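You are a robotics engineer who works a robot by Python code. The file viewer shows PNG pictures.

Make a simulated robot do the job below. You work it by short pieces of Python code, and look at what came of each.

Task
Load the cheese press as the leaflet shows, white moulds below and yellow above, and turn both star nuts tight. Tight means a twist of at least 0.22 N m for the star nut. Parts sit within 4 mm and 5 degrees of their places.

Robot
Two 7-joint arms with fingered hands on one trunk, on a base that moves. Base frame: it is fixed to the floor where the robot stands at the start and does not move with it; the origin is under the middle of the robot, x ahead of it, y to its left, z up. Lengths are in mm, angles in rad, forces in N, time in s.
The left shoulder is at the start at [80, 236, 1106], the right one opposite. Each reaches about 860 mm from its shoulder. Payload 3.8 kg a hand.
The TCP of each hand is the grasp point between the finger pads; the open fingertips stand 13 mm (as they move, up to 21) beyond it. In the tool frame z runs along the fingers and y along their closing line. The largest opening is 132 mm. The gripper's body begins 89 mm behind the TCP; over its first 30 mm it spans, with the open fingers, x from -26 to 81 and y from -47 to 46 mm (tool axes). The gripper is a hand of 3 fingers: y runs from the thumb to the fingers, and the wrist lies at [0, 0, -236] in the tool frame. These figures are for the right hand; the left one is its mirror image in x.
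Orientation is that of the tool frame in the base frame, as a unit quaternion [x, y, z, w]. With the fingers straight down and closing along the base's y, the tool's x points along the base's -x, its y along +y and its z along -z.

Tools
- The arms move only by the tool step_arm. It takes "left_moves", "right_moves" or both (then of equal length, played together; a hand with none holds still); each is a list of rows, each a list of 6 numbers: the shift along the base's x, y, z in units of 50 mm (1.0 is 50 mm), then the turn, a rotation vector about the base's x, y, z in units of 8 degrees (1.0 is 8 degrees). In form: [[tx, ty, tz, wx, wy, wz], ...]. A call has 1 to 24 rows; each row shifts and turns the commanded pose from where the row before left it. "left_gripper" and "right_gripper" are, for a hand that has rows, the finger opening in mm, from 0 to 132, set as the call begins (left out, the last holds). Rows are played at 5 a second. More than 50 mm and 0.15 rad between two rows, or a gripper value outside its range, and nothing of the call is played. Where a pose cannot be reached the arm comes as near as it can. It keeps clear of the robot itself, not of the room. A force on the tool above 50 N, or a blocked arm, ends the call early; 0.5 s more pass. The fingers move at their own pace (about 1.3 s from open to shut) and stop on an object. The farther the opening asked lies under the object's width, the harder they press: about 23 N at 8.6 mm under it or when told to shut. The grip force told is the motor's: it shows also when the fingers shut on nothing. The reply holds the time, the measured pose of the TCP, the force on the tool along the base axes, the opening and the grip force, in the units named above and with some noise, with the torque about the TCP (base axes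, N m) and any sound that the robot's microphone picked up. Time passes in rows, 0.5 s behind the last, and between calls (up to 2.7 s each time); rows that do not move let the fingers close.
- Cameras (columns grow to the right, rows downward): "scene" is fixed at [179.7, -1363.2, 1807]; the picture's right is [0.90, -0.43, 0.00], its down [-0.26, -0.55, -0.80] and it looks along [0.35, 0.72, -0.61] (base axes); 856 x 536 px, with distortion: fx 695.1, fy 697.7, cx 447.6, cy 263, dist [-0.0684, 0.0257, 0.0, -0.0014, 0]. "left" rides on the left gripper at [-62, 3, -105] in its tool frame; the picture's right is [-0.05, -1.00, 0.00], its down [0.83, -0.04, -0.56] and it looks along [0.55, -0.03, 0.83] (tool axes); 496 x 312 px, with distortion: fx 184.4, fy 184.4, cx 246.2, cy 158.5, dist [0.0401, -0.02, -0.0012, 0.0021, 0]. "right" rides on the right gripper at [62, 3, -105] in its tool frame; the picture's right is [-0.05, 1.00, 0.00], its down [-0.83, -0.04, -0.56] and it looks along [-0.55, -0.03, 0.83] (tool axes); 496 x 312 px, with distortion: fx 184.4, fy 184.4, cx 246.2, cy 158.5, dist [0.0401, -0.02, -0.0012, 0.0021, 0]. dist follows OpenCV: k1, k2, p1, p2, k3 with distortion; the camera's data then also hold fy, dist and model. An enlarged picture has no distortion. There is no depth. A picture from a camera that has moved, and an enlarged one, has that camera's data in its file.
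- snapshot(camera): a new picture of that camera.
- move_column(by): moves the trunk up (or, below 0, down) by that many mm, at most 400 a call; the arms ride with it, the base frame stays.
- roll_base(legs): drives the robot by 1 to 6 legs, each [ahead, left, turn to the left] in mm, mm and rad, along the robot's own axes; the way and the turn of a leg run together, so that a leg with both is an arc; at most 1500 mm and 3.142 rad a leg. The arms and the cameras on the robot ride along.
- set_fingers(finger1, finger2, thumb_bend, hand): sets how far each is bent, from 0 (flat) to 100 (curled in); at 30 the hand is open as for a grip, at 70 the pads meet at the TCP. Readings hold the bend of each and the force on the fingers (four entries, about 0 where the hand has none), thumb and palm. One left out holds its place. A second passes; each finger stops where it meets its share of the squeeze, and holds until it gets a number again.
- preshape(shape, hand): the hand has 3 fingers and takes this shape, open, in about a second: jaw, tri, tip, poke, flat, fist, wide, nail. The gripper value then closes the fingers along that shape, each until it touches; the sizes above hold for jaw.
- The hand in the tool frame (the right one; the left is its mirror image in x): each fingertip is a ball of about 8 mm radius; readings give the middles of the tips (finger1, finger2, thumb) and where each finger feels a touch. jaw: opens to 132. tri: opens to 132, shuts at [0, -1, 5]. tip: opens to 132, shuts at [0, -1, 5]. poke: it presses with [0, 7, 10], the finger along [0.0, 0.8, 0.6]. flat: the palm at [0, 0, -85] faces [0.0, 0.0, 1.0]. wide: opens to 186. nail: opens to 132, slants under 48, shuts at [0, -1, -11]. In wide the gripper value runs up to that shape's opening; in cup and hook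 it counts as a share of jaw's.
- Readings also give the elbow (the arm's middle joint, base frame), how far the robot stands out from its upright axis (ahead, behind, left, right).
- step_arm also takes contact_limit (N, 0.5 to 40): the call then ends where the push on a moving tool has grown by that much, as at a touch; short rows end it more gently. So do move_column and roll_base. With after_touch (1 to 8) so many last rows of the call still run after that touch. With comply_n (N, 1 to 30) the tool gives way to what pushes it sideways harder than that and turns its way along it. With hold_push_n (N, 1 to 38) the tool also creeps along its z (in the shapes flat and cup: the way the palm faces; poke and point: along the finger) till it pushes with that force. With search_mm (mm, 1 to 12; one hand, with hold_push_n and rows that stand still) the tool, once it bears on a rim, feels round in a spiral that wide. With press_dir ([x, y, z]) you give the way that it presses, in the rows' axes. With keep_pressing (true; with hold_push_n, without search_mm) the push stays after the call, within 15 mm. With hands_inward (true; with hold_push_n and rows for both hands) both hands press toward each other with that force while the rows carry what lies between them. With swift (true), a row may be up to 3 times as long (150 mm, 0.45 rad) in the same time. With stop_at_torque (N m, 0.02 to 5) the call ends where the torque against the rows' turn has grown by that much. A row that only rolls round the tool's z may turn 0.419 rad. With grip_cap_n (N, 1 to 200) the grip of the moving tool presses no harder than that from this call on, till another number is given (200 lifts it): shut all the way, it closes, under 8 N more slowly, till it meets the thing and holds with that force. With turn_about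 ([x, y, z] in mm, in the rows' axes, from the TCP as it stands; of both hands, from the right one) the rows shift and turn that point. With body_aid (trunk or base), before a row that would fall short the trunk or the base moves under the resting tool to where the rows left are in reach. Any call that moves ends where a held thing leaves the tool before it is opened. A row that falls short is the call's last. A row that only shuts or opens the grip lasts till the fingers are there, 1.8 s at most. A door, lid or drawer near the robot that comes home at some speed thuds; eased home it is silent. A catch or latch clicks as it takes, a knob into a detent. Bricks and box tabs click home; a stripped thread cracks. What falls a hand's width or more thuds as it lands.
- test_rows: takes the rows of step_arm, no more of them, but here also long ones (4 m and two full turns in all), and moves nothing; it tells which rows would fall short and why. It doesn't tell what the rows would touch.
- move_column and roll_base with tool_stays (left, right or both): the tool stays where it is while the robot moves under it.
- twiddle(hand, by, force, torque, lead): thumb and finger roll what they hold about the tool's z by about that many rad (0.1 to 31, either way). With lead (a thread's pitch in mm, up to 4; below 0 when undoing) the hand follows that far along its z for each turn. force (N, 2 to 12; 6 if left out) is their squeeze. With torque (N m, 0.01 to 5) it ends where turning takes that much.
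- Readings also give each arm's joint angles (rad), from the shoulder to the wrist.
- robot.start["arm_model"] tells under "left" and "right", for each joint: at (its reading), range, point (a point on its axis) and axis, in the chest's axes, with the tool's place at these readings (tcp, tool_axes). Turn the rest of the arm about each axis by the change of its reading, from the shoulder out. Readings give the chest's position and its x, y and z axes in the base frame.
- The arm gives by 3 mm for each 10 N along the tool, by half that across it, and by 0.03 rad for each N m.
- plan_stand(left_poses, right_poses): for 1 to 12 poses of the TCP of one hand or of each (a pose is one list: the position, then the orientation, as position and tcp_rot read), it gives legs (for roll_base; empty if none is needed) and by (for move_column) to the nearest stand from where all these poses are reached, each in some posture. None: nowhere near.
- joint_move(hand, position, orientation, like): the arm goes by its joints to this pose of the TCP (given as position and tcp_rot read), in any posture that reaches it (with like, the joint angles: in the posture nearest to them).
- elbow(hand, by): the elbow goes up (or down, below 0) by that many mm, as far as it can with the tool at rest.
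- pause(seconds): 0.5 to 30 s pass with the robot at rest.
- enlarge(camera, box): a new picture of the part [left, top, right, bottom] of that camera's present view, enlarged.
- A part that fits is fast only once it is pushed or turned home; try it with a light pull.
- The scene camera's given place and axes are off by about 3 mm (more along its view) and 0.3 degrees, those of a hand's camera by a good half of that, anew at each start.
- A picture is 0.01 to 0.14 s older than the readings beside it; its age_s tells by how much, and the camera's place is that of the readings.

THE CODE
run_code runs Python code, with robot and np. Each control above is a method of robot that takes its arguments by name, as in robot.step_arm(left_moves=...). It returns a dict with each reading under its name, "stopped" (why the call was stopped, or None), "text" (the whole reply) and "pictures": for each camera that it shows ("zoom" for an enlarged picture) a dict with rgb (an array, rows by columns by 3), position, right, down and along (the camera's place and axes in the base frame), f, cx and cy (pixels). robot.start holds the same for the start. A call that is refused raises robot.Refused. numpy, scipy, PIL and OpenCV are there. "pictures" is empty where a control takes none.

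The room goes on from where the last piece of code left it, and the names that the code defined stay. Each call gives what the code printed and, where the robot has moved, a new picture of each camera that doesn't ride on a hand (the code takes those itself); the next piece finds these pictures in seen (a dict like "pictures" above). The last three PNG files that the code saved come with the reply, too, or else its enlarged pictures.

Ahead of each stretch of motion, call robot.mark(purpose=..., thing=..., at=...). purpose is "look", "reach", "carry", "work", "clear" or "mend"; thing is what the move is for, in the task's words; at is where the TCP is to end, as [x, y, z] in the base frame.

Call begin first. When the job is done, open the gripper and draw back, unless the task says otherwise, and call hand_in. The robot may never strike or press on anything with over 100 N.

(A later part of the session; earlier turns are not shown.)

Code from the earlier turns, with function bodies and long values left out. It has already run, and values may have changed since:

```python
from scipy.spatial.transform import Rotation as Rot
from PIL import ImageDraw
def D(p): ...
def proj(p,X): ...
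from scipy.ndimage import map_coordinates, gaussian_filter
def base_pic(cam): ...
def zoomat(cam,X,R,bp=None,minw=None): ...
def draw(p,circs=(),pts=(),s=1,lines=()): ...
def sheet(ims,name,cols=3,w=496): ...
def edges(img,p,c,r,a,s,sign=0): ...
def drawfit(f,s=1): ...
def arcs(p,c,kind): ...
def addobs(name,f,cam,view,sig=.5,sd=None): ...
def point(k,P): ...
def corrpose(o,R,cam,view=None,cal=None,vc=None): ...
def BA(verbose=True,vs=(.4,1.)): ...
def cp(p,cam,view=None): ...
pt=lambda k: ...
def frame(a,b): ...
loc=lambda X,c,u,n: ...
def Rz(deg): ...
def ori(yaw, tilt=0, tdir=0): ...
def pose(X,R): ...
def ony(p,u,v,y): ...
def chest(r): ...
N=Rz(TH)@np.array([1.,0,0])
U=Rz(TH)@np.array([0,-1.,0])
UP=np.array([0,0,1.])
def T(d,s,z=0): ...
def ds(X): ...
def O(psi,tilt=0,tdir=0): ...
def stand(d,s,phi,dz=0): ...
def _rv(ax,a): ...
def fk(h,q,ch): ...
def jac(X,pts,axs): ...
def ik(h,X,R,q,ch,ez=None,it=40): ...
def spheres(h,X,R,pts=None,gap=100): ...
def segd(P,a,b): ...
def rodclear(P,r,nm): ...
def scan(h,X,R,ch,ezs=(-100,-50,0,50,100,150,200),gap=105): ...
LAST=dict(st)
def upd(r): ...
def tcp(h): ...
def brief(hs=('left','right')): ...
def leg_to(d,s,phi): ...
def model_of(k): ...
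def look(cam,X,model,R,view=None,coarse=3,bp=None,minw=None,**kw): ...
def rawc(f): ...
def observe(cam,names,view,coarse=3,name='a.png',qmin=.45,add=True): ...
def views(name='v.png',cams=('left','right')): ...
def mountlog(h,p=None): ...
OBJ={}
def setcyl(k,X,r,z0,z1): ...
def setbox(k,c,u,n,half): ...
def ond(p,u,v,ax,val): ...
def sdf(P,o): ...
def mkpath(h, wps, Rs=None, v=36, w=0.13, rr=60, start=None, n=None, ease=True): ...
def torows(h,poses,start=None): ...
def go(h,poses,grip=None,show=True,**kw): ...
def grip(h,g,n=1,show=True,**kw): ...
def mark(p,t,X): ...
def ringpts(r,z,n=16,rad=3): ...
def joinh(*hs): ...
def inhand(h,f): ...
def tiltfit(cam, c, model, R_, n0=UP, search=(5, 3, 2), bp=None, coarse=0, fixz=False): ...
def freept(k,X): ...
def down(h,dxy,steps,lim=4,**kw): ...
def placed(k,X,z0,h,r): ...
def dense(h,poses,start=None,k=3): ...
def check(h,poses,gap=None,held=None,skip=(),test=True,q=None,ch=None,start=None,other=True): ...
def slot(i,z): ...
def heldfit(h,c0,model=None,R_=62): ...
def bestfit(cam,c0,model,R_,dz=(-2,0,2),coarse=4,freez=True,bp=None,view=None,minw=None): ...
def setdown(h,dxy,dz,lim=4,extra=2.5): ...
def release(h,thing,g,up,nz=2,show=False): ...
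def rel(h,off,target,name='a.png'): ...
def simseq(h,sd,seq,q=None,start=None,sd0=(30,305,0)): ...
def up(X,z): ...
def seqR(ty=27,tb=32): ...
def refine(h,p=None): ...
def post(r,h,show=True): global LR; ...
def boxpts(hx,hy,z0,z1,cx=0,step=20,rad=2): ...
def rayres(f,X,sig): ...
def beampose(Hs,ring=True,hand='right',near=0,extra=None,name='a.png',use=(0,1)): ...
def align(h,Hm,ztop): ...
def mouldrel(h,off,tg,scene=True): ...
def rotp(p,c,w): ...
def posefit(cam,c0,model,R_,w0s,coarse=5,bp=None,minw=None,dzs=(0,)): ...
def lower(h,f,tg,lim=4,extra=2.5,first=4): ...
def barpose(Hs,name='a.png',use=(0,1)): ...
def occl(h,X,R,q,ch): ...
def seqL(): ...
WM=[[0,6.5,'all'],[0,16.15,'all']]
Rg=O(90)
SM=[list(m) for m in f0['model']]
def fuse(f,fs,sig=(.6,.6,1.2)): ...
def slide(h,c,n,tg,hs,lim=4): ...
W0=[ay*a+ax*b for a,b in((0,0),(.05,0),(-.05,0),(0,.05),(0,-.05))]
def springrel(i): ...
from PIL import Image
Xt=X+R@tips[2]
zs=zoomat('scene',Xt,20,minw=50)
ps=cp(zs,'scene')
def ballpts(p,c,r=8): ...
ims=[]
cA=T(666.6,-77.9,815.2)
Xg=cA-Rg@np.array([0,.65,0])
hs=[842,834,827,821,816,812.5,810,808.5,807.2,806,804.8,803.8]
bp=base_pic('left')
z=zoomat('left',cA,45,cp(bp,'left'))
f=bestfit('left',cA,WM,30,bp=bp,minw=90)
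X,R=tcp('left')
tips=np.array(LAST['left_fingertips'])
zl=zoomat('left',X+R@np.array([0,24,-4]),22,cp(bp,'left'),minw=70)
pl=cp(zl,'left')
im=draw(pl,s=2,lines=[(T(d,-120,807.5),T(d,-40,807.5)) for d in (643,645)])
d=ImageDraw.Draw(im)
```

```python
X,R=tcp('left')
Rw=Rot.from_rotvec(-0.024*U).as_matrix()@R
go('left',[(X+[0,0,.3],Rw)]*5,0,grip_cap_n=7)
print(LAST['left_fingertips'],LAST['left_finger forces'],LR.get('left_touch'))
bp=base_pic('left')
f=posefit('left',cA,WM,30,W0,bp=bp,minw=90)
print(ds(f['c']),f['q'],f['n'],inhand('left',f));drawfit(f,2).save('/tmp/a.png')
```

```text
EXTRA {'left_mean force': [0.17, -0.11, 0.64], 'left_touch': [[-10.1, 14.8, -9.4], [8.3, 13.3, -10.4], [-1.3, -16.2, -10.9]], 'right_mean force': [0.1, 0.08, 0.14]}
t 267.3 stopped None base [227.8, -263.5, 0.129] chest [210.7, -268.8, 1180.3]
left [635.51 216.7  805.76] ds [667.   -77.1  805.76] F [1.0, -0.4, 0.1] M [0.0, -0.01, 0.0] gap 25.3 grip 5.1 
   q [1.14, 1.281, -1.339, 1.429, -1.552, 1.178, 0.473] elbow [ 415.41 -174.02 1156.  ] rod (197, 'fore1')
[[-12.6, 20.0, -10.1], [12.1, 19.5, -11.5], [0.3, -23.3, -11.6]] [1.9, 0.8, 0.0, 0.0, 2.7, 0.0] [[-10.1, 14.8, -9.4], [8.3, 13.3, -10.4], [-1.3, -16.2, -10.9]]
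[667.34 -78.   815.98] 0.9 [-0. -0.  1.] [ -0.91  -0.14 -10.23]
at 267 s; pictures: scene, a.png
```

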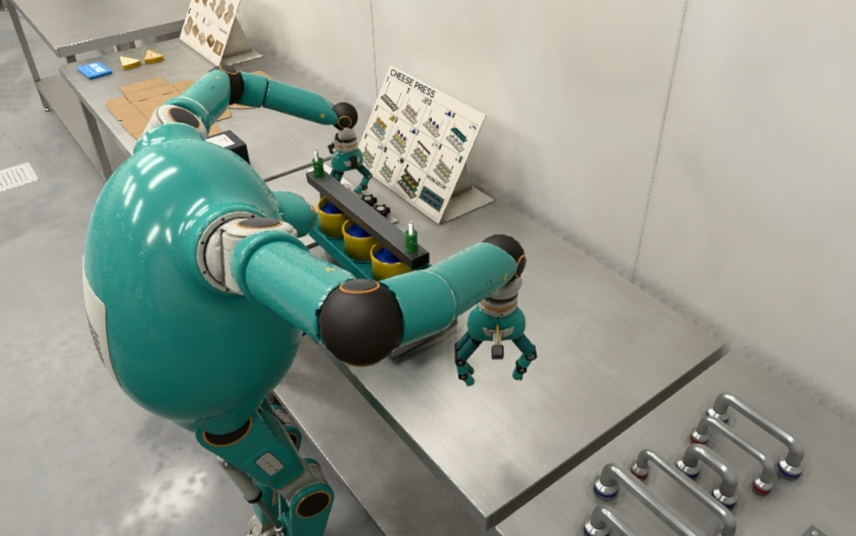

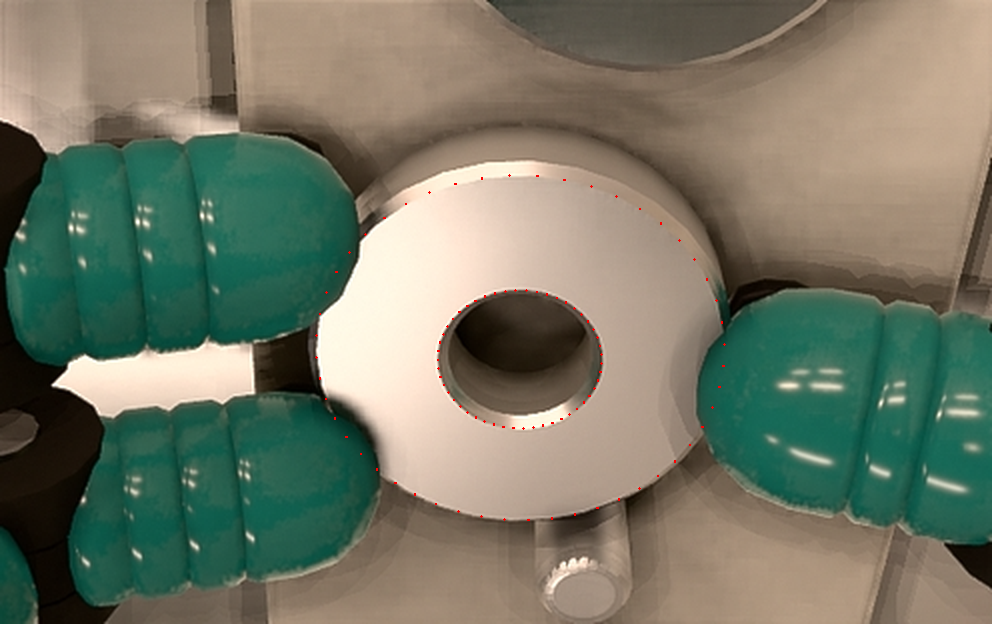

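```python
X,R=tcp('left')
o0=inhand('left',f)
RT2=pt('RT2');RT1=pt('RT1');print(ds(RT1),ds(RT2))
Xh2=RT2+[0,0,8+9]-R@o0
mark('carry','washer',up(Xh2,1071.3-10.2))
go('left',[(X+[0,0,z],R) for z in(3,10,18,28,40)],0,grip_cap_n=10)
print(LAST['left_fingertips'],LAST['left_finger forces'],LR.get('left_touch'))
bp=base_pic('left');X,R=tcp('left')
f=posefit('left',X+R@o0,WM,30,W0,bp=bp,minw=90)
print(ds(f['c']),f['q'],f['n'],inhand('left',f));drawfit(f,2).save('/tmp/a.png')
```

```text
[ 489.35  117.07 1087.59] [ 490.11  477.07 1087.59]
EXTRA {'left_touch': [[-9.9, 14.6, -10.2], [8.3, 13.0, -7.1], [-1.7, -16.0, -10.3]]}
t 268.7 stopped None base [227.7, -263.5, 0.129] chest [210.7, -268.8, 1180.3]
left [635.59 216.89 845.54] ds [667.12 -77.27 845.54] F [-0.2, 0.7, 0.1] M [-0.03, 0.0, 0.0] gap 23.7 grip 7.3 
   q [1.185, 1.337, -1.311, 1.484, -1.525, 1.248, 0.483] elbow [ 410.53 -182.65 1179.8 ] rod (200, 'fore1')
[[-12.6, 20.0, -10.1], [12.8, 17.3, -10.9], [0.3, -23.3, -11.6]] [3.5, 2.3, 0.0, 0.0, 6.0, 0.1] [[-9.9, 14.6, -10.2], [8.3, 13.0, -7.1], [-1.7, -16.0, -10.3]]
[667.45 -78.46 855.14] 0.9 [ 0.01 -0.03  1.  ] [-1.18 -0.16 -9.61]
at 269 s; pictures: scene, a.png
```

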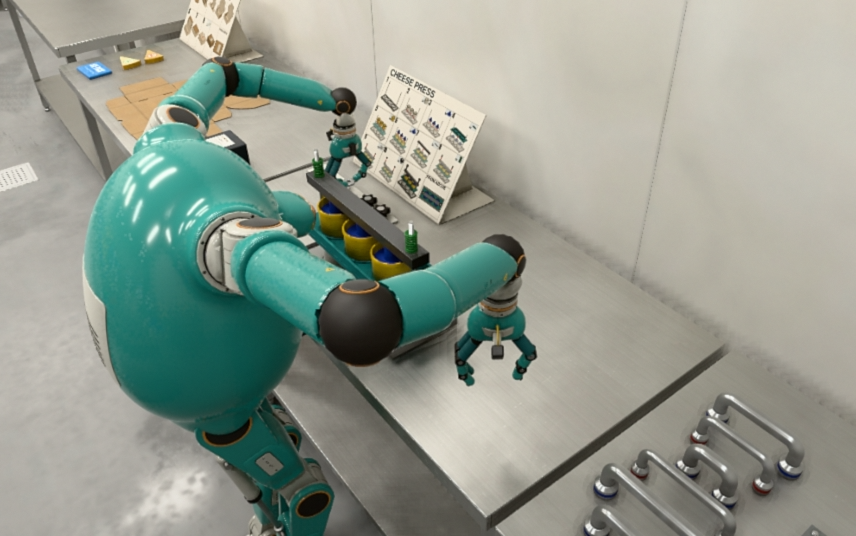

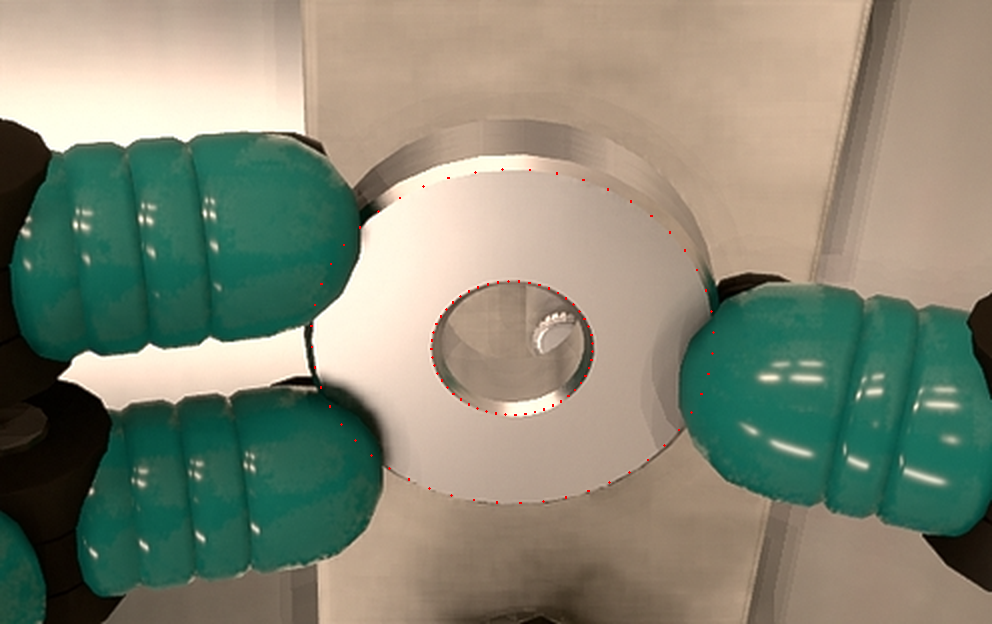

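```python
o1=inhand('left',f);n1=R.T@f['n']
r=upd(robot.pause(seconds=1.5));post(r,'left',False)
print(LAST['left_fingertips'],LAST['left_finger forces'],LR.get('left_touch'),LAST['left_finger_gap'],LAST['left_grasp_force'])
bp=base_pic('left');X,R=tcp('left')
f=posefit('left',X+R@o1,WM,30,[f['w']]+list(W0),bp=bp,minw=90)
print(ds(f['c']),f['q'],f['n'],inhand('left',f),n1,R.T@f['n']);drawfit(f,2).save('/tmp/a.png')
```

```text
[[-12.6, 20.0, -10.1], [12.8, 17.3, -10.9], [0.3, -23.3, -11.6]] [3.7, 2.4, 0.0, 0.0, 5.8, 0.1] [[-9.8, 14.9, -9.5], [8.0, 13.0, -7.0], [-1.6, -16.1, -9.6]] 23.7 7.8
[667.19 -77.62 854.65] 0.9 [ 0.02 -0.03  1.  ] [-1.2  -0.16 -9.63] [ 0.03  0.01 -1.  ] [ 0.03  0.01 -1.  ]
at 270 s; pictures: scene, a.png
```

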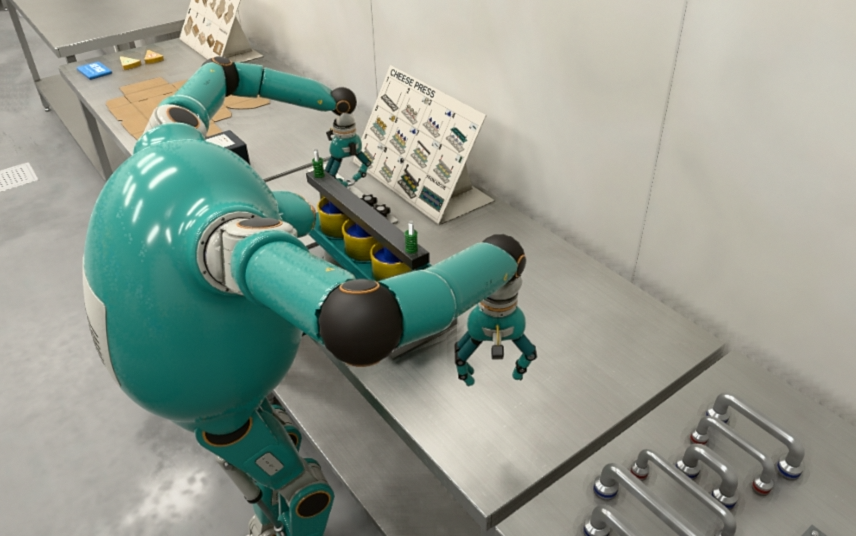

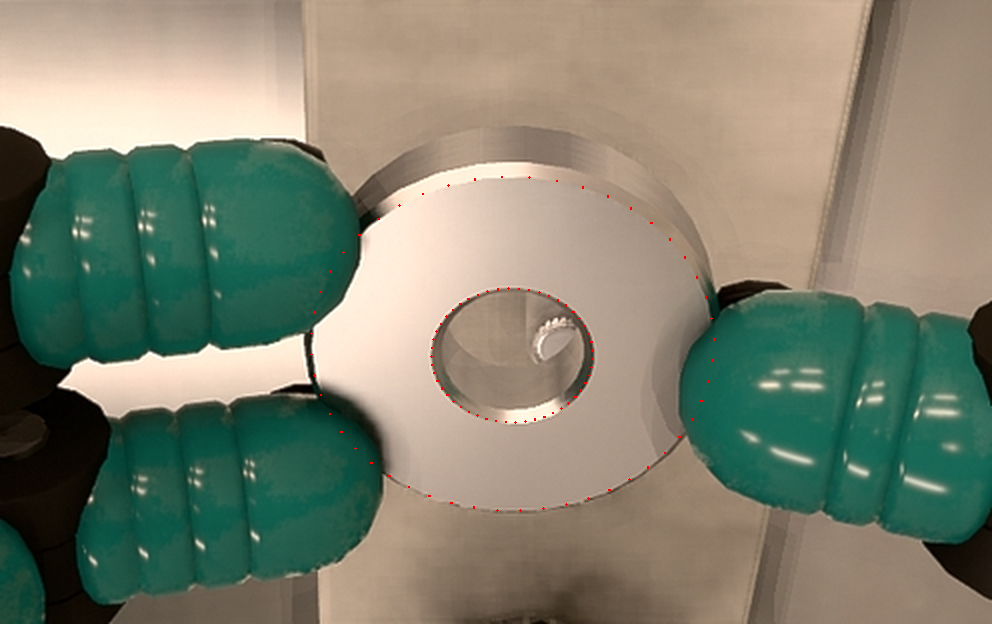

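```python
oW=inhand('left',f);nW=R.T@f['n']
Rl=Rot.from_rotvec(np.cross(f['n'],UP)).as_matrix()@R
Xh2=RT2+[0,0,8+8]-Rl@oW
P_,r_=ringpts(17,0,12,4);heldW=(P_+oW+[0,0,4],r_)
path=mkpath('left',[up(X,930),T(600,90,1135),T(520,420,1150),Xh2+[0,0,22],Xh2],Rl,v=38)
check('left',path,held=heldW,skip=('A2',));print(ds(Xh2))
```

```text
left 66 rows; ikerr 0.0 q [ 2.05  0.31 -1.24  1.46 -1.25  1.59  1.7 ] elbow [ 501.78  173.31 1305.4 ] | [(8, 'rod2', 'dist', 65), (18, 'S2', 'dist', 65), (25, 'peg4', 'dist', 0), (31, 'board', 'dist', 0), (32, 'A1', 'dist', 0), (37, 'table', 'dist', 0), (42, 'N1', 'dist', 0)]
   22 rows: every row is in reach
[ 489.84  478.56 1094.01]
at 270 s; pictures: scene
```

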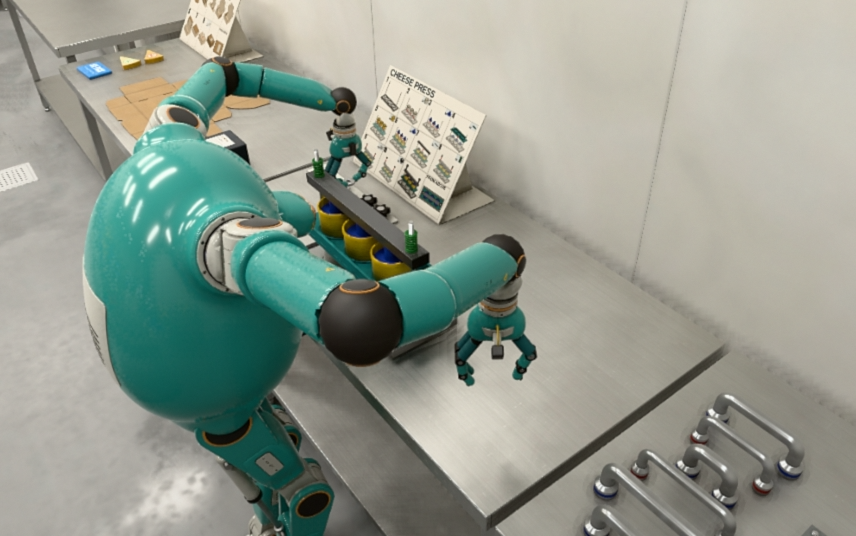

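```python
mark('carry','washer',Xh2-[0,0,Xh2[2]-(1071.3-9.6)])
go('left',path)
print(LAST['left_fingertips'],LAST['left_finger forces'],LR.get('left_touch'))
bp=base_pic('left');X,R=tcp('left')
f=posefit('left',X+R@oW,WM,30,W0,bp=bp,minw=90)
print(ds(f['c']),f['q'],f['n'],inhand('left',f));drawfit(f,2).save('/tmp/a.png')
zs=zoomat('scene',RT2+[0,0,4],30,minw=60);ps=cp(zs,'scene')
draw(ps,circs=[(f['c'],16.15),(f['c'],6.5),(RT2,4)]).save('/tmp/b.png')
```

```text
EXTRA {'left_touch': [[-9.9, 12.8, -10.0], [7.3, 11.9, -6.0], [-2.2, -16.3, -9.3]]}
t 274.9 stopped None base [227.8, -263.4, 0.129] chest [212.1, -268.4, 1180.1]
left [ 581.   -364.71 1094.42] ds [ 490.51  479.55 1094.42] F [-0.3, 0.1, -0.9] M [0.01, -0.02, 0.01] gap 23.4 grip 8.0 
   q [2.068, 0.305, -1.25, 1.456, -1.232, 1.583, 1.689] elbow [ 502.85  175.86 1308.8 ] rod (7, 'dist2')
[[-11.9, 19.3, -11.9], [12.8, 17.3, -10.9], [0.3, -23.3, -11.6]] [3.4, 2.7, 0.1, 0.0, 5.7, 0.0] [[-9.9, 12.8, -10.0], [7.3, 11.9, -6.0], [-2.2, -16.3, -9.3]]
[ 491.12  478.17 1103.77] 0.895 [ 0.01 -0.01  1.  ] [-1.07 -0.46 -9.4 ]
at 275 s; pictures: scene, a.png, b.png
```

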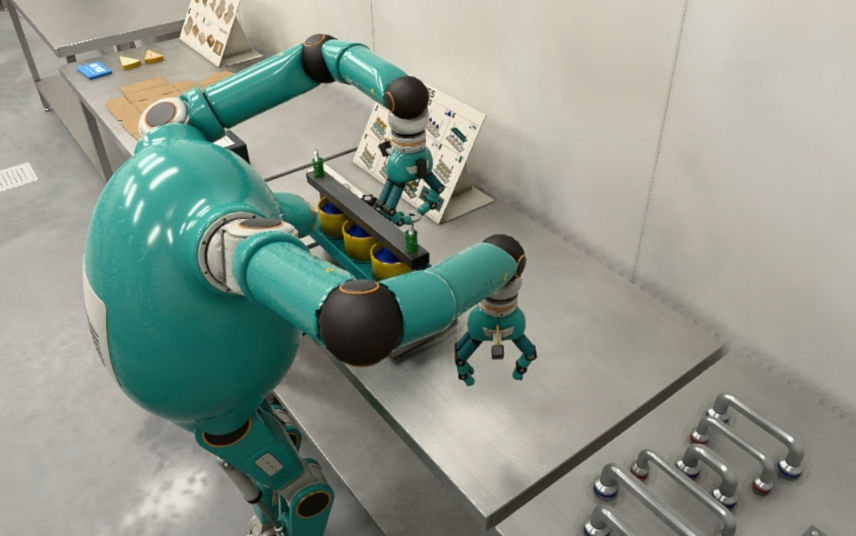

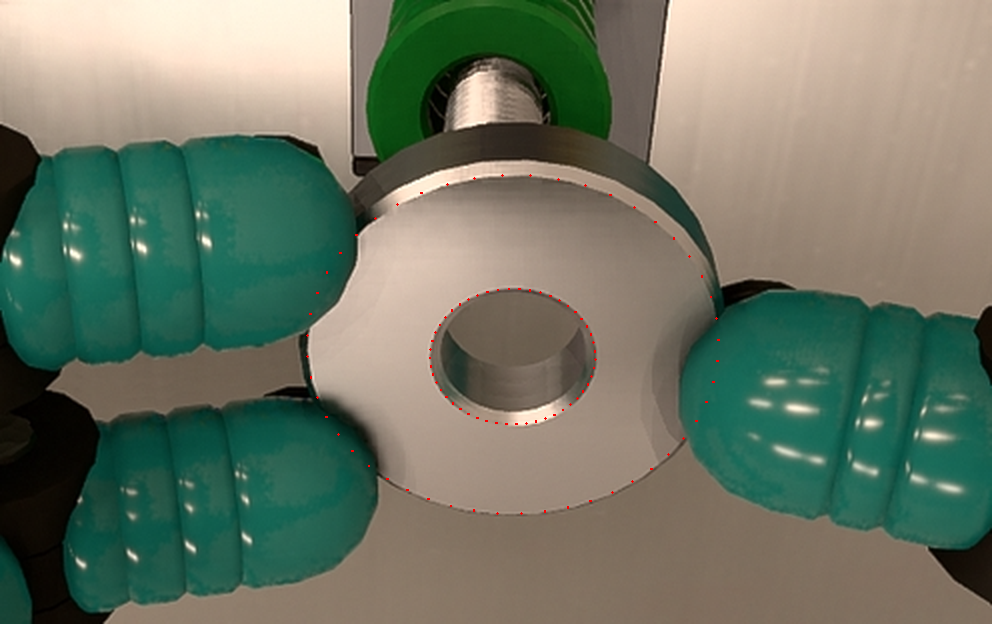

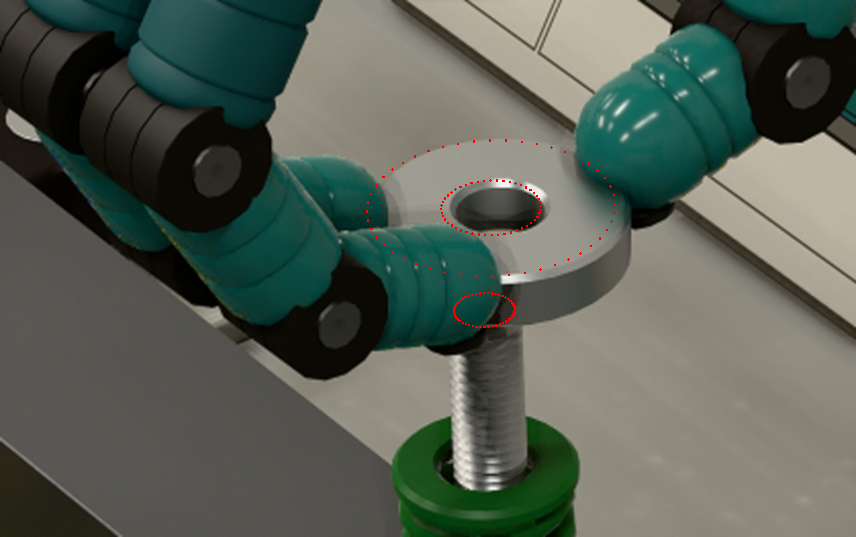

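```python
from scipy.ndimage import map_coordinates
def rodstrip(p,c,z0,z1,half=9,nz=30):
    v=c-p['position'];v[2]=0;v/=np.linalg.norm(v);l=np.cross(v,UP)
    ts=np.arange(-half,half+.01,.05);img=np.asarray(p['rgb'],float);out=[]
    for z in np.linspace(z1,z0,nz):
        uv=proj(p,up(c,z)+ts[:,None]*l)
        out.append(np.stack([map_coordinates(img[...,k],[uv[:,1],uv[:,0]],order=1,mode='nearest') for k in range(3)],1))
    return ts,np.array(out),l
def rodlat(p,c,z0,z1,r=5):
    ts,S,l=rodstrip(p,c,z0,z1);g=np.linalg.norm(np.gradient(gaussian_filter(S,(0,2,0)),axis=1),axis=2);g=np.median(g,axis=0)
    best=max(((np.interp(o-rr,ts,g)**.5+np.interp(o+rr,ts,g)**.5,o,rr) for o in np.arange(-3,3,.05) for rr in np.arange(r-.5,r+.3,.05)))
    return best[1],best[2],l,Image.fromarray(S.astype('uint8')).resize((722,150))
fs=bestfit('scene',f['c'],WM,30,minw=60,dz=(0,),freez=False)
print('scene washer',ds(fs['c']),fs['q'])
o,rr,ls,im1=rodlat(ps,RT2,1066,1079);print('scene rod lat',o,rr,ds(ls),'washer lat',(fs['c']-RT2)@ls)
pl=cp(f['raw'],'left')
o2,rr2,ll,im2=rodlat(pl,RT2,1063,1070);print('hand rod lat',o2,rr2,ds(ll),'washer lat',(f['c']-RT2)@ll)
sheet([im1,im2,drawfit(fs)],'/tmp/a.png',cols=2,w=722)
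```

```text
scene washer [ 492.26  478.45 1103.77] 0.63
scene rod lat 0.049999999999989164 4.749999999999999 [0.83 0.56 0.  ] washer lat 2.5616397117438336
hand rod lat 2.049999999999982 5.249999999999997 [-1.    0.03  0.  ] washer lat -0.9735761276175201
at 275 s; pictures: a.png
```

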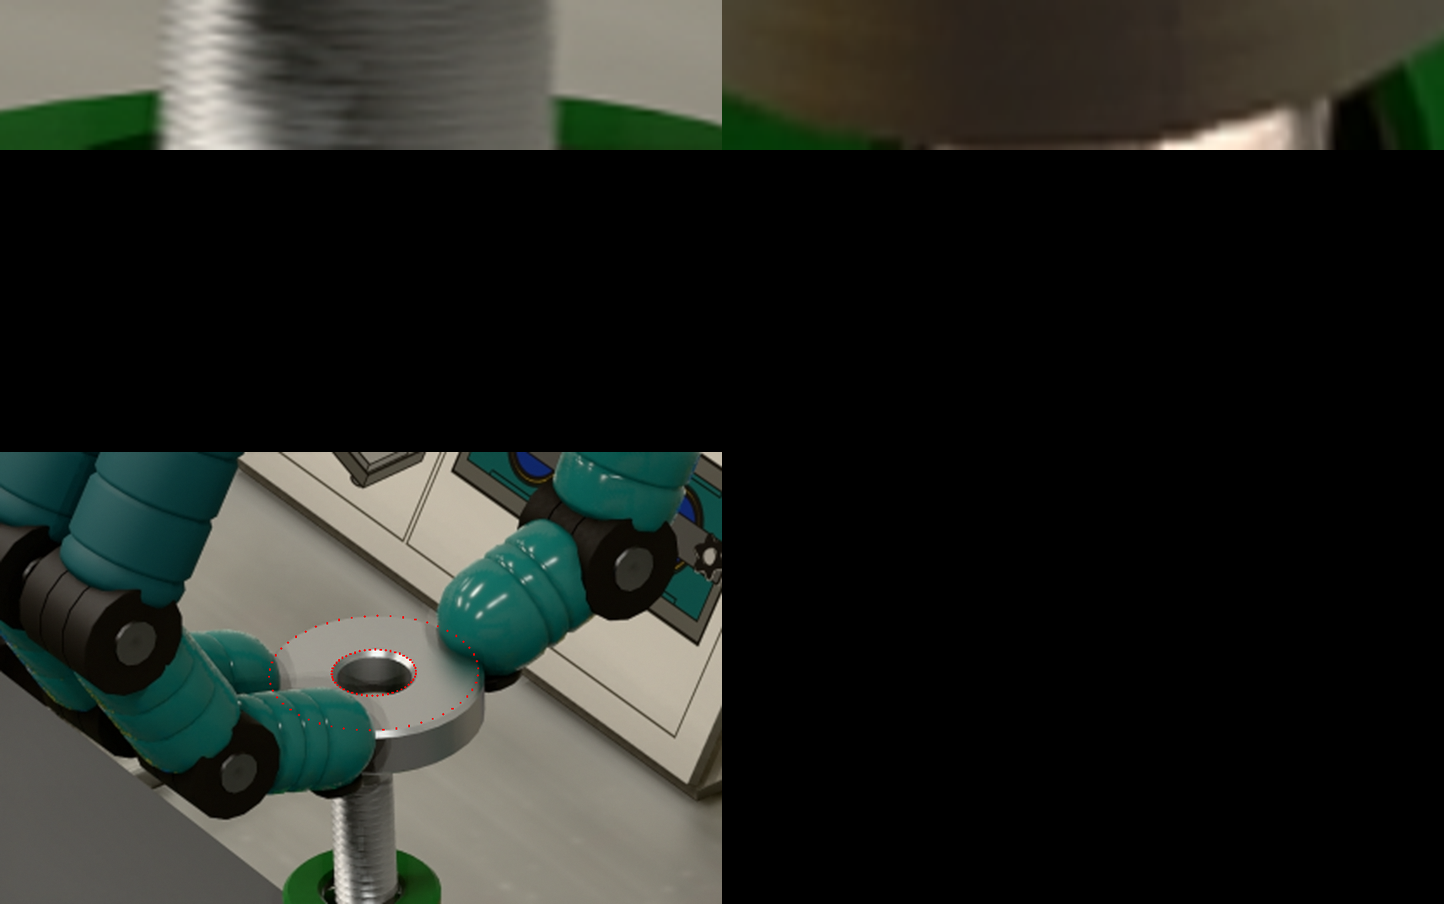

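```python
o2,rr2,ll,im2=rodlat(pl,RT2,1054,1061);print('hand rod lat',o2,rr2,ds(ll),'washer lat',(f['c']-RT2)@ll)
print(SM)
fsp=look('left',up(RT2,1063.3),[[0,7.0,'all']],20,bp=bp,minw=70)
im=draw(pl,s=2,lines=[(up(RT2+k*5*ll,1040),up(RT2+k*5*ll,1087)) for k in(-1,1)],circs=[(up(RT2,1063.3),12.5)])
sheet([im2,im],'/tmp/a.png',cols=2,w=722)
```

```text
hand rod lat 0.6999999999999869 4.5 [-1.    0.03  0.  ] washer lat -0.9735761276175201
[[0, 6.05, 'all'], [0, 12.45, 'far'], [np.float64(0.9307001926829165), np.float64(6.936862913889199), 'all'], [np.float64(0.9307001926829165), np.float64(11.566548710285051), 'near']]
at 275 s; pictures: a.png
```

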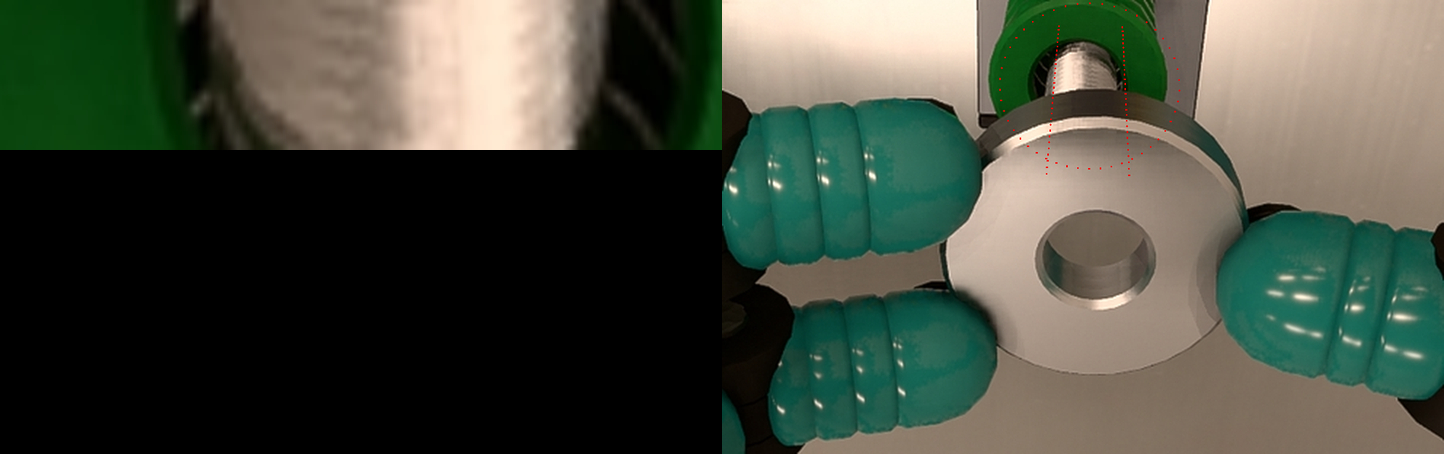

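```python
tg=up(f['c']-1.9*N-1.4*U,1071.3)
c=slide('left',f['c'],f['n'],tg,[29,26,24,22.5,21,19,16,12,8,4.5,2.5,1,-.3,-1.5],2.5)
print(ds(c),LAST['left_fingertips'],LAST['left_finger forces'])
bp=base_pic('left');X,R=tcp('left')
z=zoomat('left',c,30,cp(bp,'left'),minw=90);Image.fromarray(z['rgb']).resize((992,624),Image.LANCZOS).save('/tmp/a.png')
zs=zoomat('scene',c,30,minw=60);ps=cp(zs,'scene')
draw(ps,circs=[(up(RT2,1071.3),16.15),(RT2,4)]).save('/tmp/b.png')
```

```text
EXTRA {'left_touch': [[-10.4, 13.6, -9.0], [7.1, 11.8, -5.7], [-1.6, -16.2, -8.2]], 'stopped in row 14 (left hand)': "the force on the tool changed by as much as was asked; the commanded pose now lies on the row's line, as far along as the tool got"}
t 278.5 stopped stopped in row 14 (left hand): the force on the tool changed by as much as was asked; the commanded pose now lies on the row's line, as far along as the tool got base [227.8, -263.5, 0.129] chest [212.0, -268.5, 1180.1]
left [ 579.26 -362.38 1062.21] ds [ 489.31  476.91 1062.21] F [0.2, -0.8, 0.5] M [0.02, 0.01, 0.0] gap 23.1 grip 9.9 
   q [2.021, 0.311, -1.286, 1.527, -1.286, 1.52, 1.728] elbow [ 507.6   170.03 1294.  ] rod (6, 'dist2')
[ 489.81  475.46 1071.56] [[-11.9, 19.3, -11.9], [12.8, 17.3, -10.9], [0.3, -23.3, -11.6]] [4.9, 3.8, 0.0, 0.0, 8.3, 0.0]
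at 279 s; pictures: scene, a.png, b.png
```

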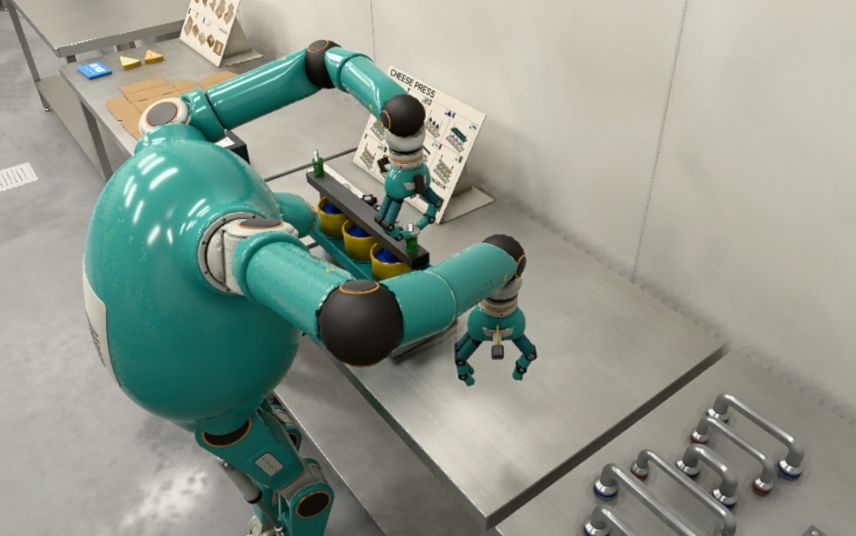

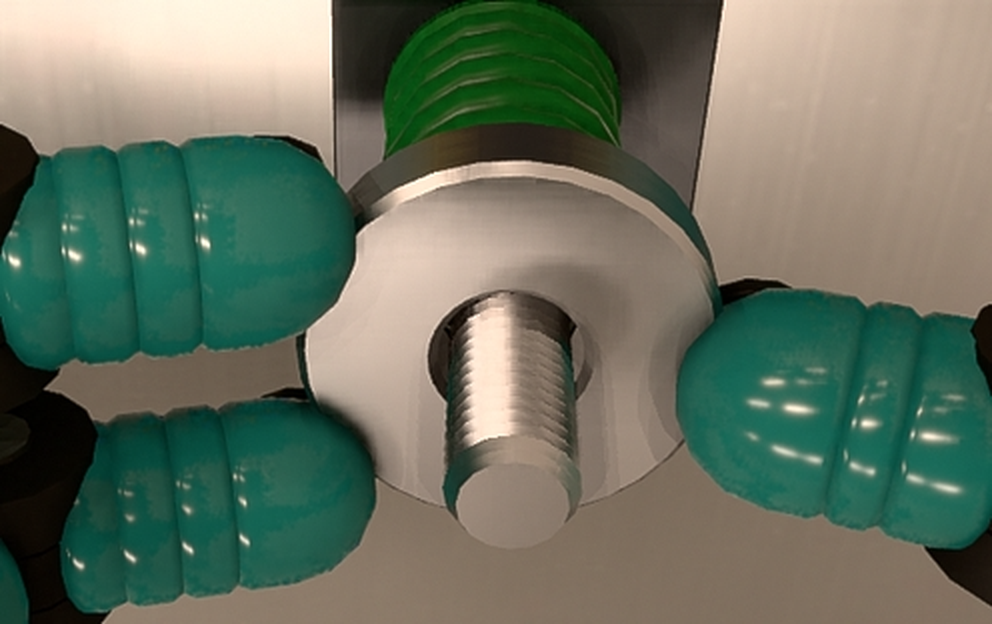

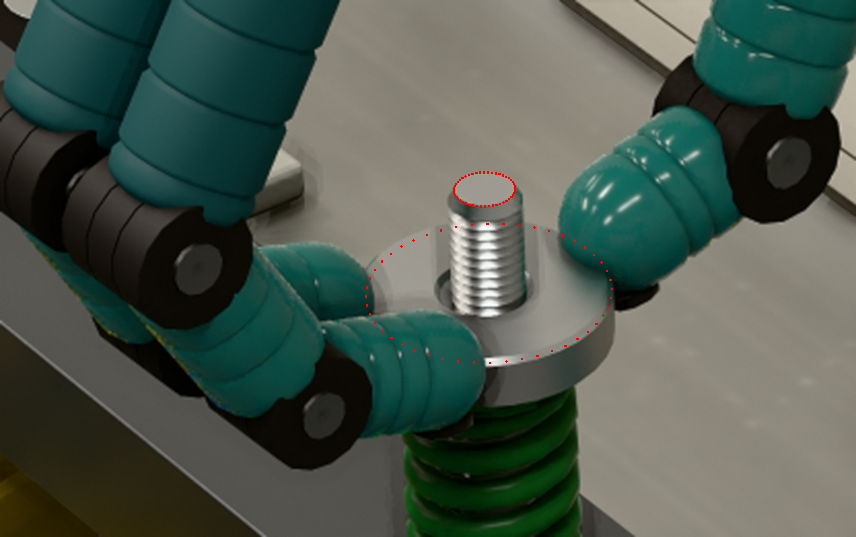

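```python
ts,S,l=rodstrip(ps,RT2,1068,1084,half=3,nz=321)
sig=S[:,ts>1.0].mean((1,2));sig-=gaussian_filter(sig,25);zz=np.linspace(1084,1068,321)
ps_=np.arange(.9,3,.01);amp=[abs((sig*np.hanning(321)*np.exp(2j*np.pi*zz/p_)).sum()) for p_ in ps_];print('pitch',ps_[np.argmax(amp)])
ft=bestfit('left',RT2,[[0,4,'all']],15,bp=bp,minw=60,freez=False,dz=(0,));print('tip by hand',ds(ft['c']),ft['q'])
fw=bestfit('left',c,[[0,6.5,'near'],[0,16.15,'all']],30,bp=bp,minw=90);print('washer',ds(fw['c']),fw['q'])
sheet([Image.fromarray(S.astype('uint8')).resize((240,640)).crop((0,0,992,624)),drawfit(ft,2)],'/tmp/a.png',cols=2,w=600)
print(OBJ['A2'],OBJ['A1'],OBJ['N1'],OBJ['S2'])
```

```text
pitch 1.5100000000000007
tip by hand [ 490.08  476.88 1087.59] 0.99
washer [ 489.95  475.52 1071.6 ] 0.7333333333333333
('c', array([635.72, 216.56]), 17, 807.5, 815.7) ('c', array([633.58, 258.94]), 17, 807.5, 815.7) ('c', array([660.  , 138.33]), 25, 807.5, 838.1) ('c', array([ 580.07, -362.37]), 12.5, 1023.3, 1063.3)
at 279 s; pictures: a.png
```

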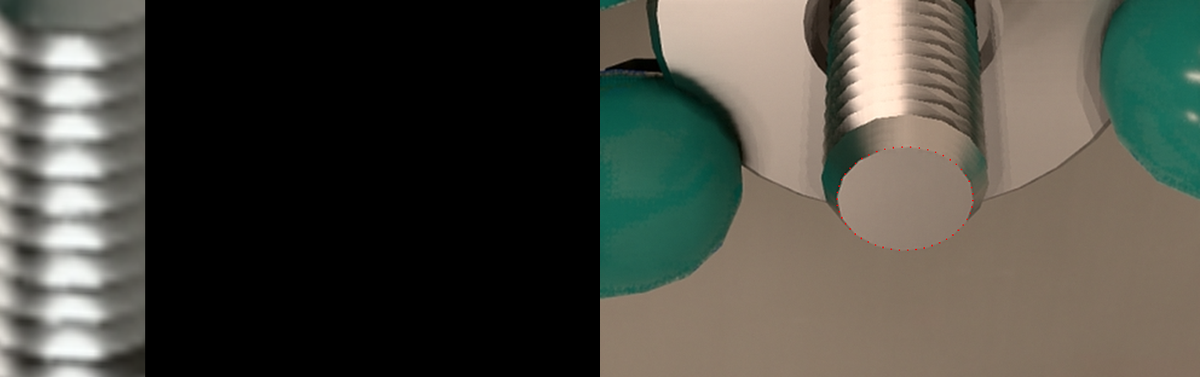

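```python
setcyl('A2',RT2,17,1063.3,1071.3)
cA1=T(674.2,-119.8,815.5)
Xa=cA1-Rw@np.array([-.5,.2,-10.2])
X,R=tcp('left')
st_=(X+[0,0,42],R)
path=mkpath('left',[T(560,380,1125),T(610,90,1090),up(Xa,915),up(Xa,830)],Rw,v=42,start=st_)
check('left',path,gap=38,start=st_,test=False)
release('left','washer',38,42,nz=3)
mark('reach','washer',Xa)
path=mkpath('left',[T(560,380,1125),T(610,90,1090),up(Xa,915),up(Xa,830)],Rw,v=42)
go('left',path)
bp=base_pic('left')
f=bestfit('left',cA1,WM,30,bp=bp,minw=90);print(ds(f['c']),f['q'],inhand('left',f));drawfit(f,2).save('/tmp/a.png')
zs=zoomat('scene',RT2+[0,0,-16],30,minw=60);ps=cp(zs,'scene')
draw(ps,circs=[(up(RT2,1071.3),16.15),(RT2,4)]).save('/tmp/b.png')
```

```text
left 60 rows; ikerr 0.0 q [ 1.19  1.34 -1.37  1.35 -1.46  1.2   0.33] elbow [ 409.25 -182.79 1176.47] | [(5, 'A1', 'dist', 59), (9, 'board', 'dist', 59), (11, 'rod2', 'dist', 2), (15, 'table', 'dist', 59), (23, 'A2', 'dist', 0), (32, 'S2', 'dist', 1)]
t 285.1 stopped None base [227.8, -263.4, 0.129] chest [211.8, -268.5, 1180.3]
left [632.54 259.03 828.56] ds [ 673.07 -119.1   828.56] F [-0.2, 0.6, 0.5] M [0.04, -0.01, -0.02] gap 36.9 grip 0.1 
   q [1.176, 1.342, -1.358, 1.354, -1.464, 1.196, 0.33] elbow [ 407.37 -184.56 1174.1 ] rod (206, 'upper1')
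[ 673.1  -119.71  816.55] 0.99 [-0.7  -0.29 12.  ]
at 285 s; pictures: scene, a.png, b.png
```

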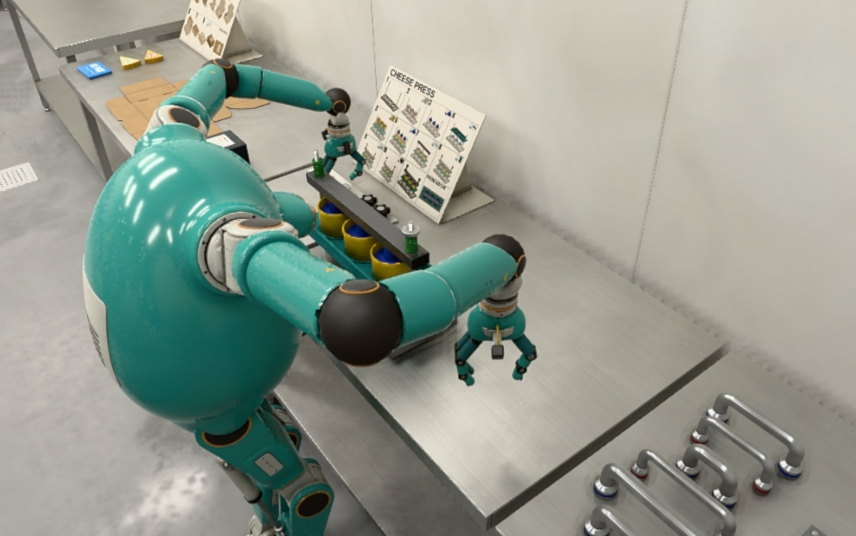

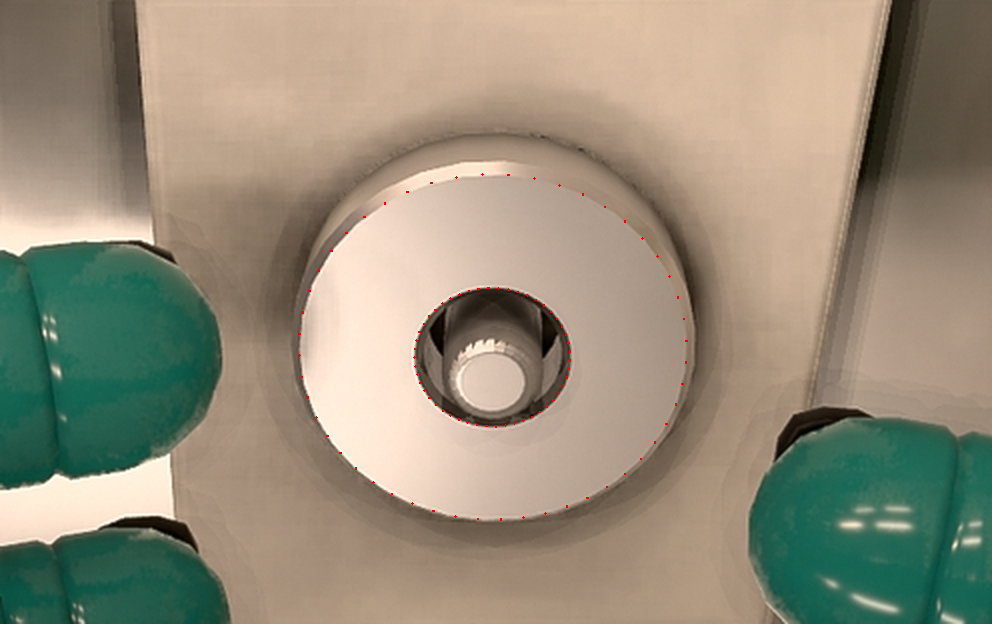

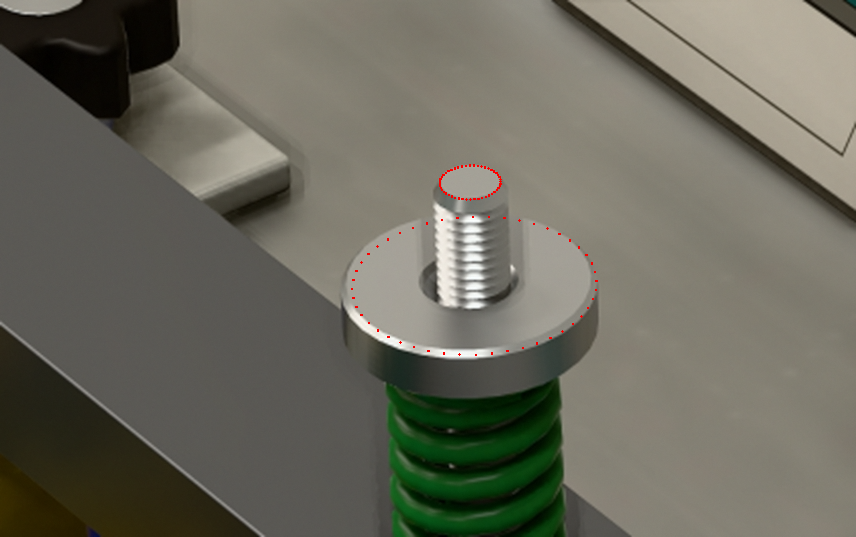

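```python
X,R=tcp('left');o=inhand('left',f)
Xg=f['c']-R@np.array([-.5,0,-10.8])
go('left',[(Xg+[0,0,z],R) for z in(17,12,8,5,2.8,1.2,0)],contact_limit=2.5,grip_cap_n=7)
bp=base_pic('left')
f=bestfit('left',f['c'],WM,30,bp=bp,minw=90);print(ds(f['c']),f['q'],inhand('left',f))
o=inhand('left',f)
if -12.5<o[2]<-9.5 and np.hypot(o[0],o[1])<2:
    grip('left',0,5,grip_cap_n=7)
    print(LAST['left_fingertips'],LAST['left_finger forces'],LR.get('left_touch'))
    bp=base_pic('left')
    f=posefit('left',f['c'],WM,30,W0,bp=bp,minw=90)
    print(ds(f['c']),f['q'],f['n'],inhand('left',f))
drawfit(f,2).save('/tmp/a.png')
```

```text
t 287.0 stopped None base [227.7, -263.5, 0.129] chest [211.9, -268.6, 1180.3]
left [633.14 260.16 806.23] ds [ 673.89 -120.07  806.23] F [0.2, -0.5, -0.3] M [0.01, -0.02, 0.01] gap 36.9 grip 0.0 
   q [1.147, 1.309, -1.365, 1.321, -1.475, 1.161, 0.323] elbow [ 410.98 -182.35 1161.4 ] rod (202, 'upper1')
[ 674.03 -120.84  815.86] 0.995 [-0.72  0.05 -9.64]
EXTRA {'left_mean force': [0.06, 0.13, 0.17], 'left_touch': [[-8.4, 14.0, -6.5], [8.6, 12.7, -8.8], [-0.8, -16.9, -9.8]], 'right_mean force': [-0.17, 0.13, 0.19]}
t 288.9 stopped None base [227.8, -263.5, 0.129] chest [211.8, -268.7, 1180.3]
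left [633.55 258.76 806.41] ds [ 674.   -118.62  806.41] F [-0.2, 0.3, 0.8] M [-0.01, 0.0, -0.01] gap 24.8 grip 6.0 
   q [1.147, 1.309, -1.363, 1.323, -1.475, 1.161, 0.323] elbow [ 412.18 -180.35 1163.6 ] rod (202, 'upper1')
[[-12.5, 19.3, -11.1], [12.5, 18.9, -11.1], [-0.2, -23.4, -12.2]] [3.0, 1.5, 0.0, 0.0, 4.4, 0.1] [[-8.4, 14.0, -6.5], [8.6, 12.7, -8.8], [-0.8, -16.9, -9.8]]
[ 673.48 -119.6   815.5 ] 0.89 [-0.01 -0.    1.  ] [-0.92  0.69 -9.08]
at 289 s; pictures: scene, a.png
```

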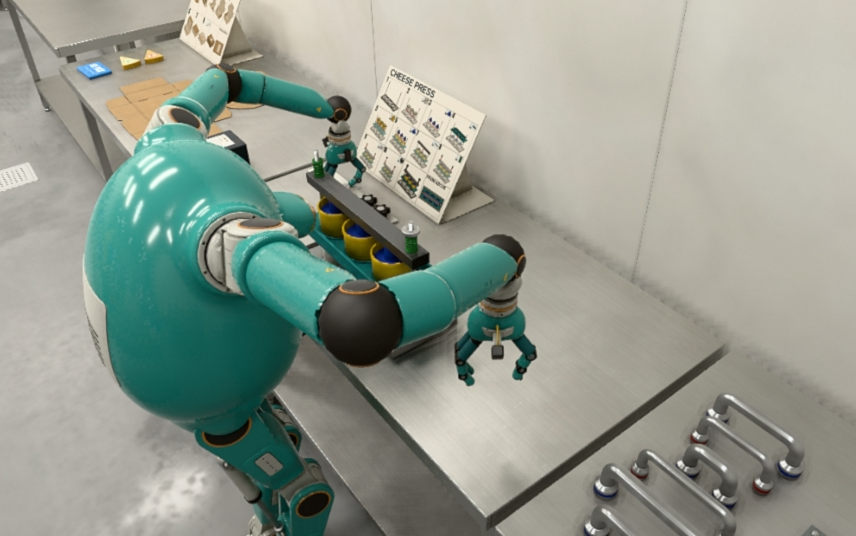

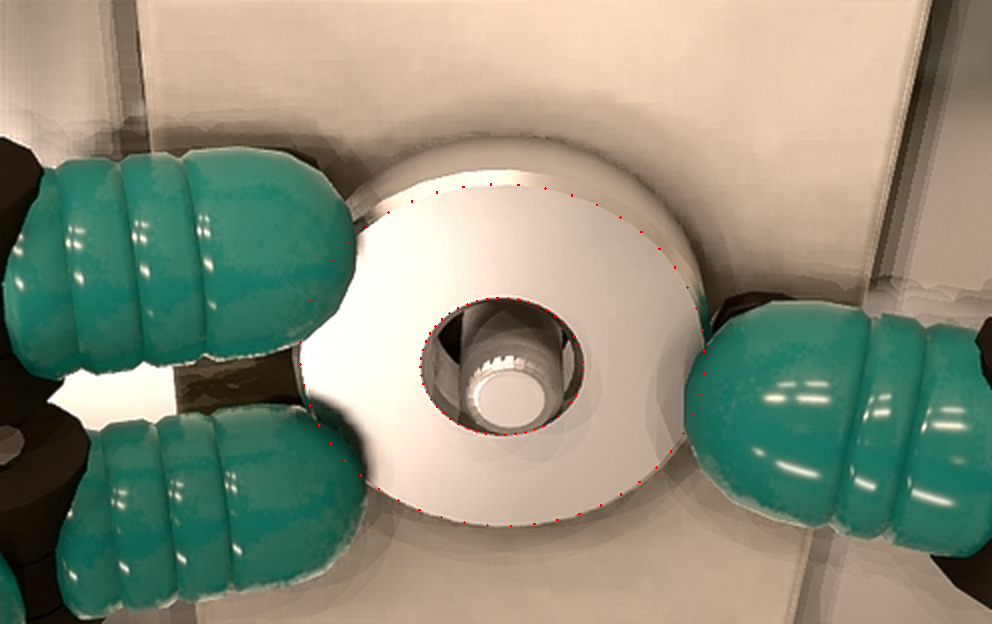

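```python
X,R=tcp('left');o0=inhand('left',f)
mark('carry','washer',up(RT1,1071.3-9))
go('left',[(X+[0,0,z],R) for z in(3,9,16,24,32)],0,grip_cap_n=9)
print(LAST['left_fingertips'],LAST['left_finger forces'],LR.get('left_touch'))
bp=base_pic('left');X,R=tcp('left')
f=posefit('left',X+R@o0,WM,30,W0,bp=bp,minw=90)
print(ds(f['c']),f['q'],f['n'],inhand('left',f));drawfit(f,2).save('/tmp/a.png')
```

```text
EXTRA {'left_touch': [[-8.9, 15.6, -5.6], [8.2, 13.8, -6.2], [-1.3, -16.8, -9.8]]}
t 290.3 stopped None base [227.7, -263.5, 0.129] chest [211.7, -268.6, 1180.3]
left [632.7  259.69 838.72] ds [ 673.36 -119.71  838.72] F [0.9, -0.5, -1.3] M [0.01, 0.01, -0.01] gap 24.1 grip 8.8 
   q [1.185, 1.358, -1.344, 1.372, -1.463, 1.216, 0.335] elbow [ 405.28 -183.89 1182.3 ] rod (208, 'upper1')
[[-12.5, 19.3, -11.1], [12.5, 18.9, -11.1], [-0.2, -23.4, -12.2]] [4.4, 2.8, 0.0, 0.0, 6.9, 0.0] [[-8.9, 15.6, -5.6], [8.2, 13.8, -6.2], [-1.3, -16.8, -9.8]]
[ 672.93 -120.8   847.32] 0.885 [0.   0.01 1.  ] [-1.03  0.6  -8.6 ]
at 290 s; pictures: scene, a.png
```

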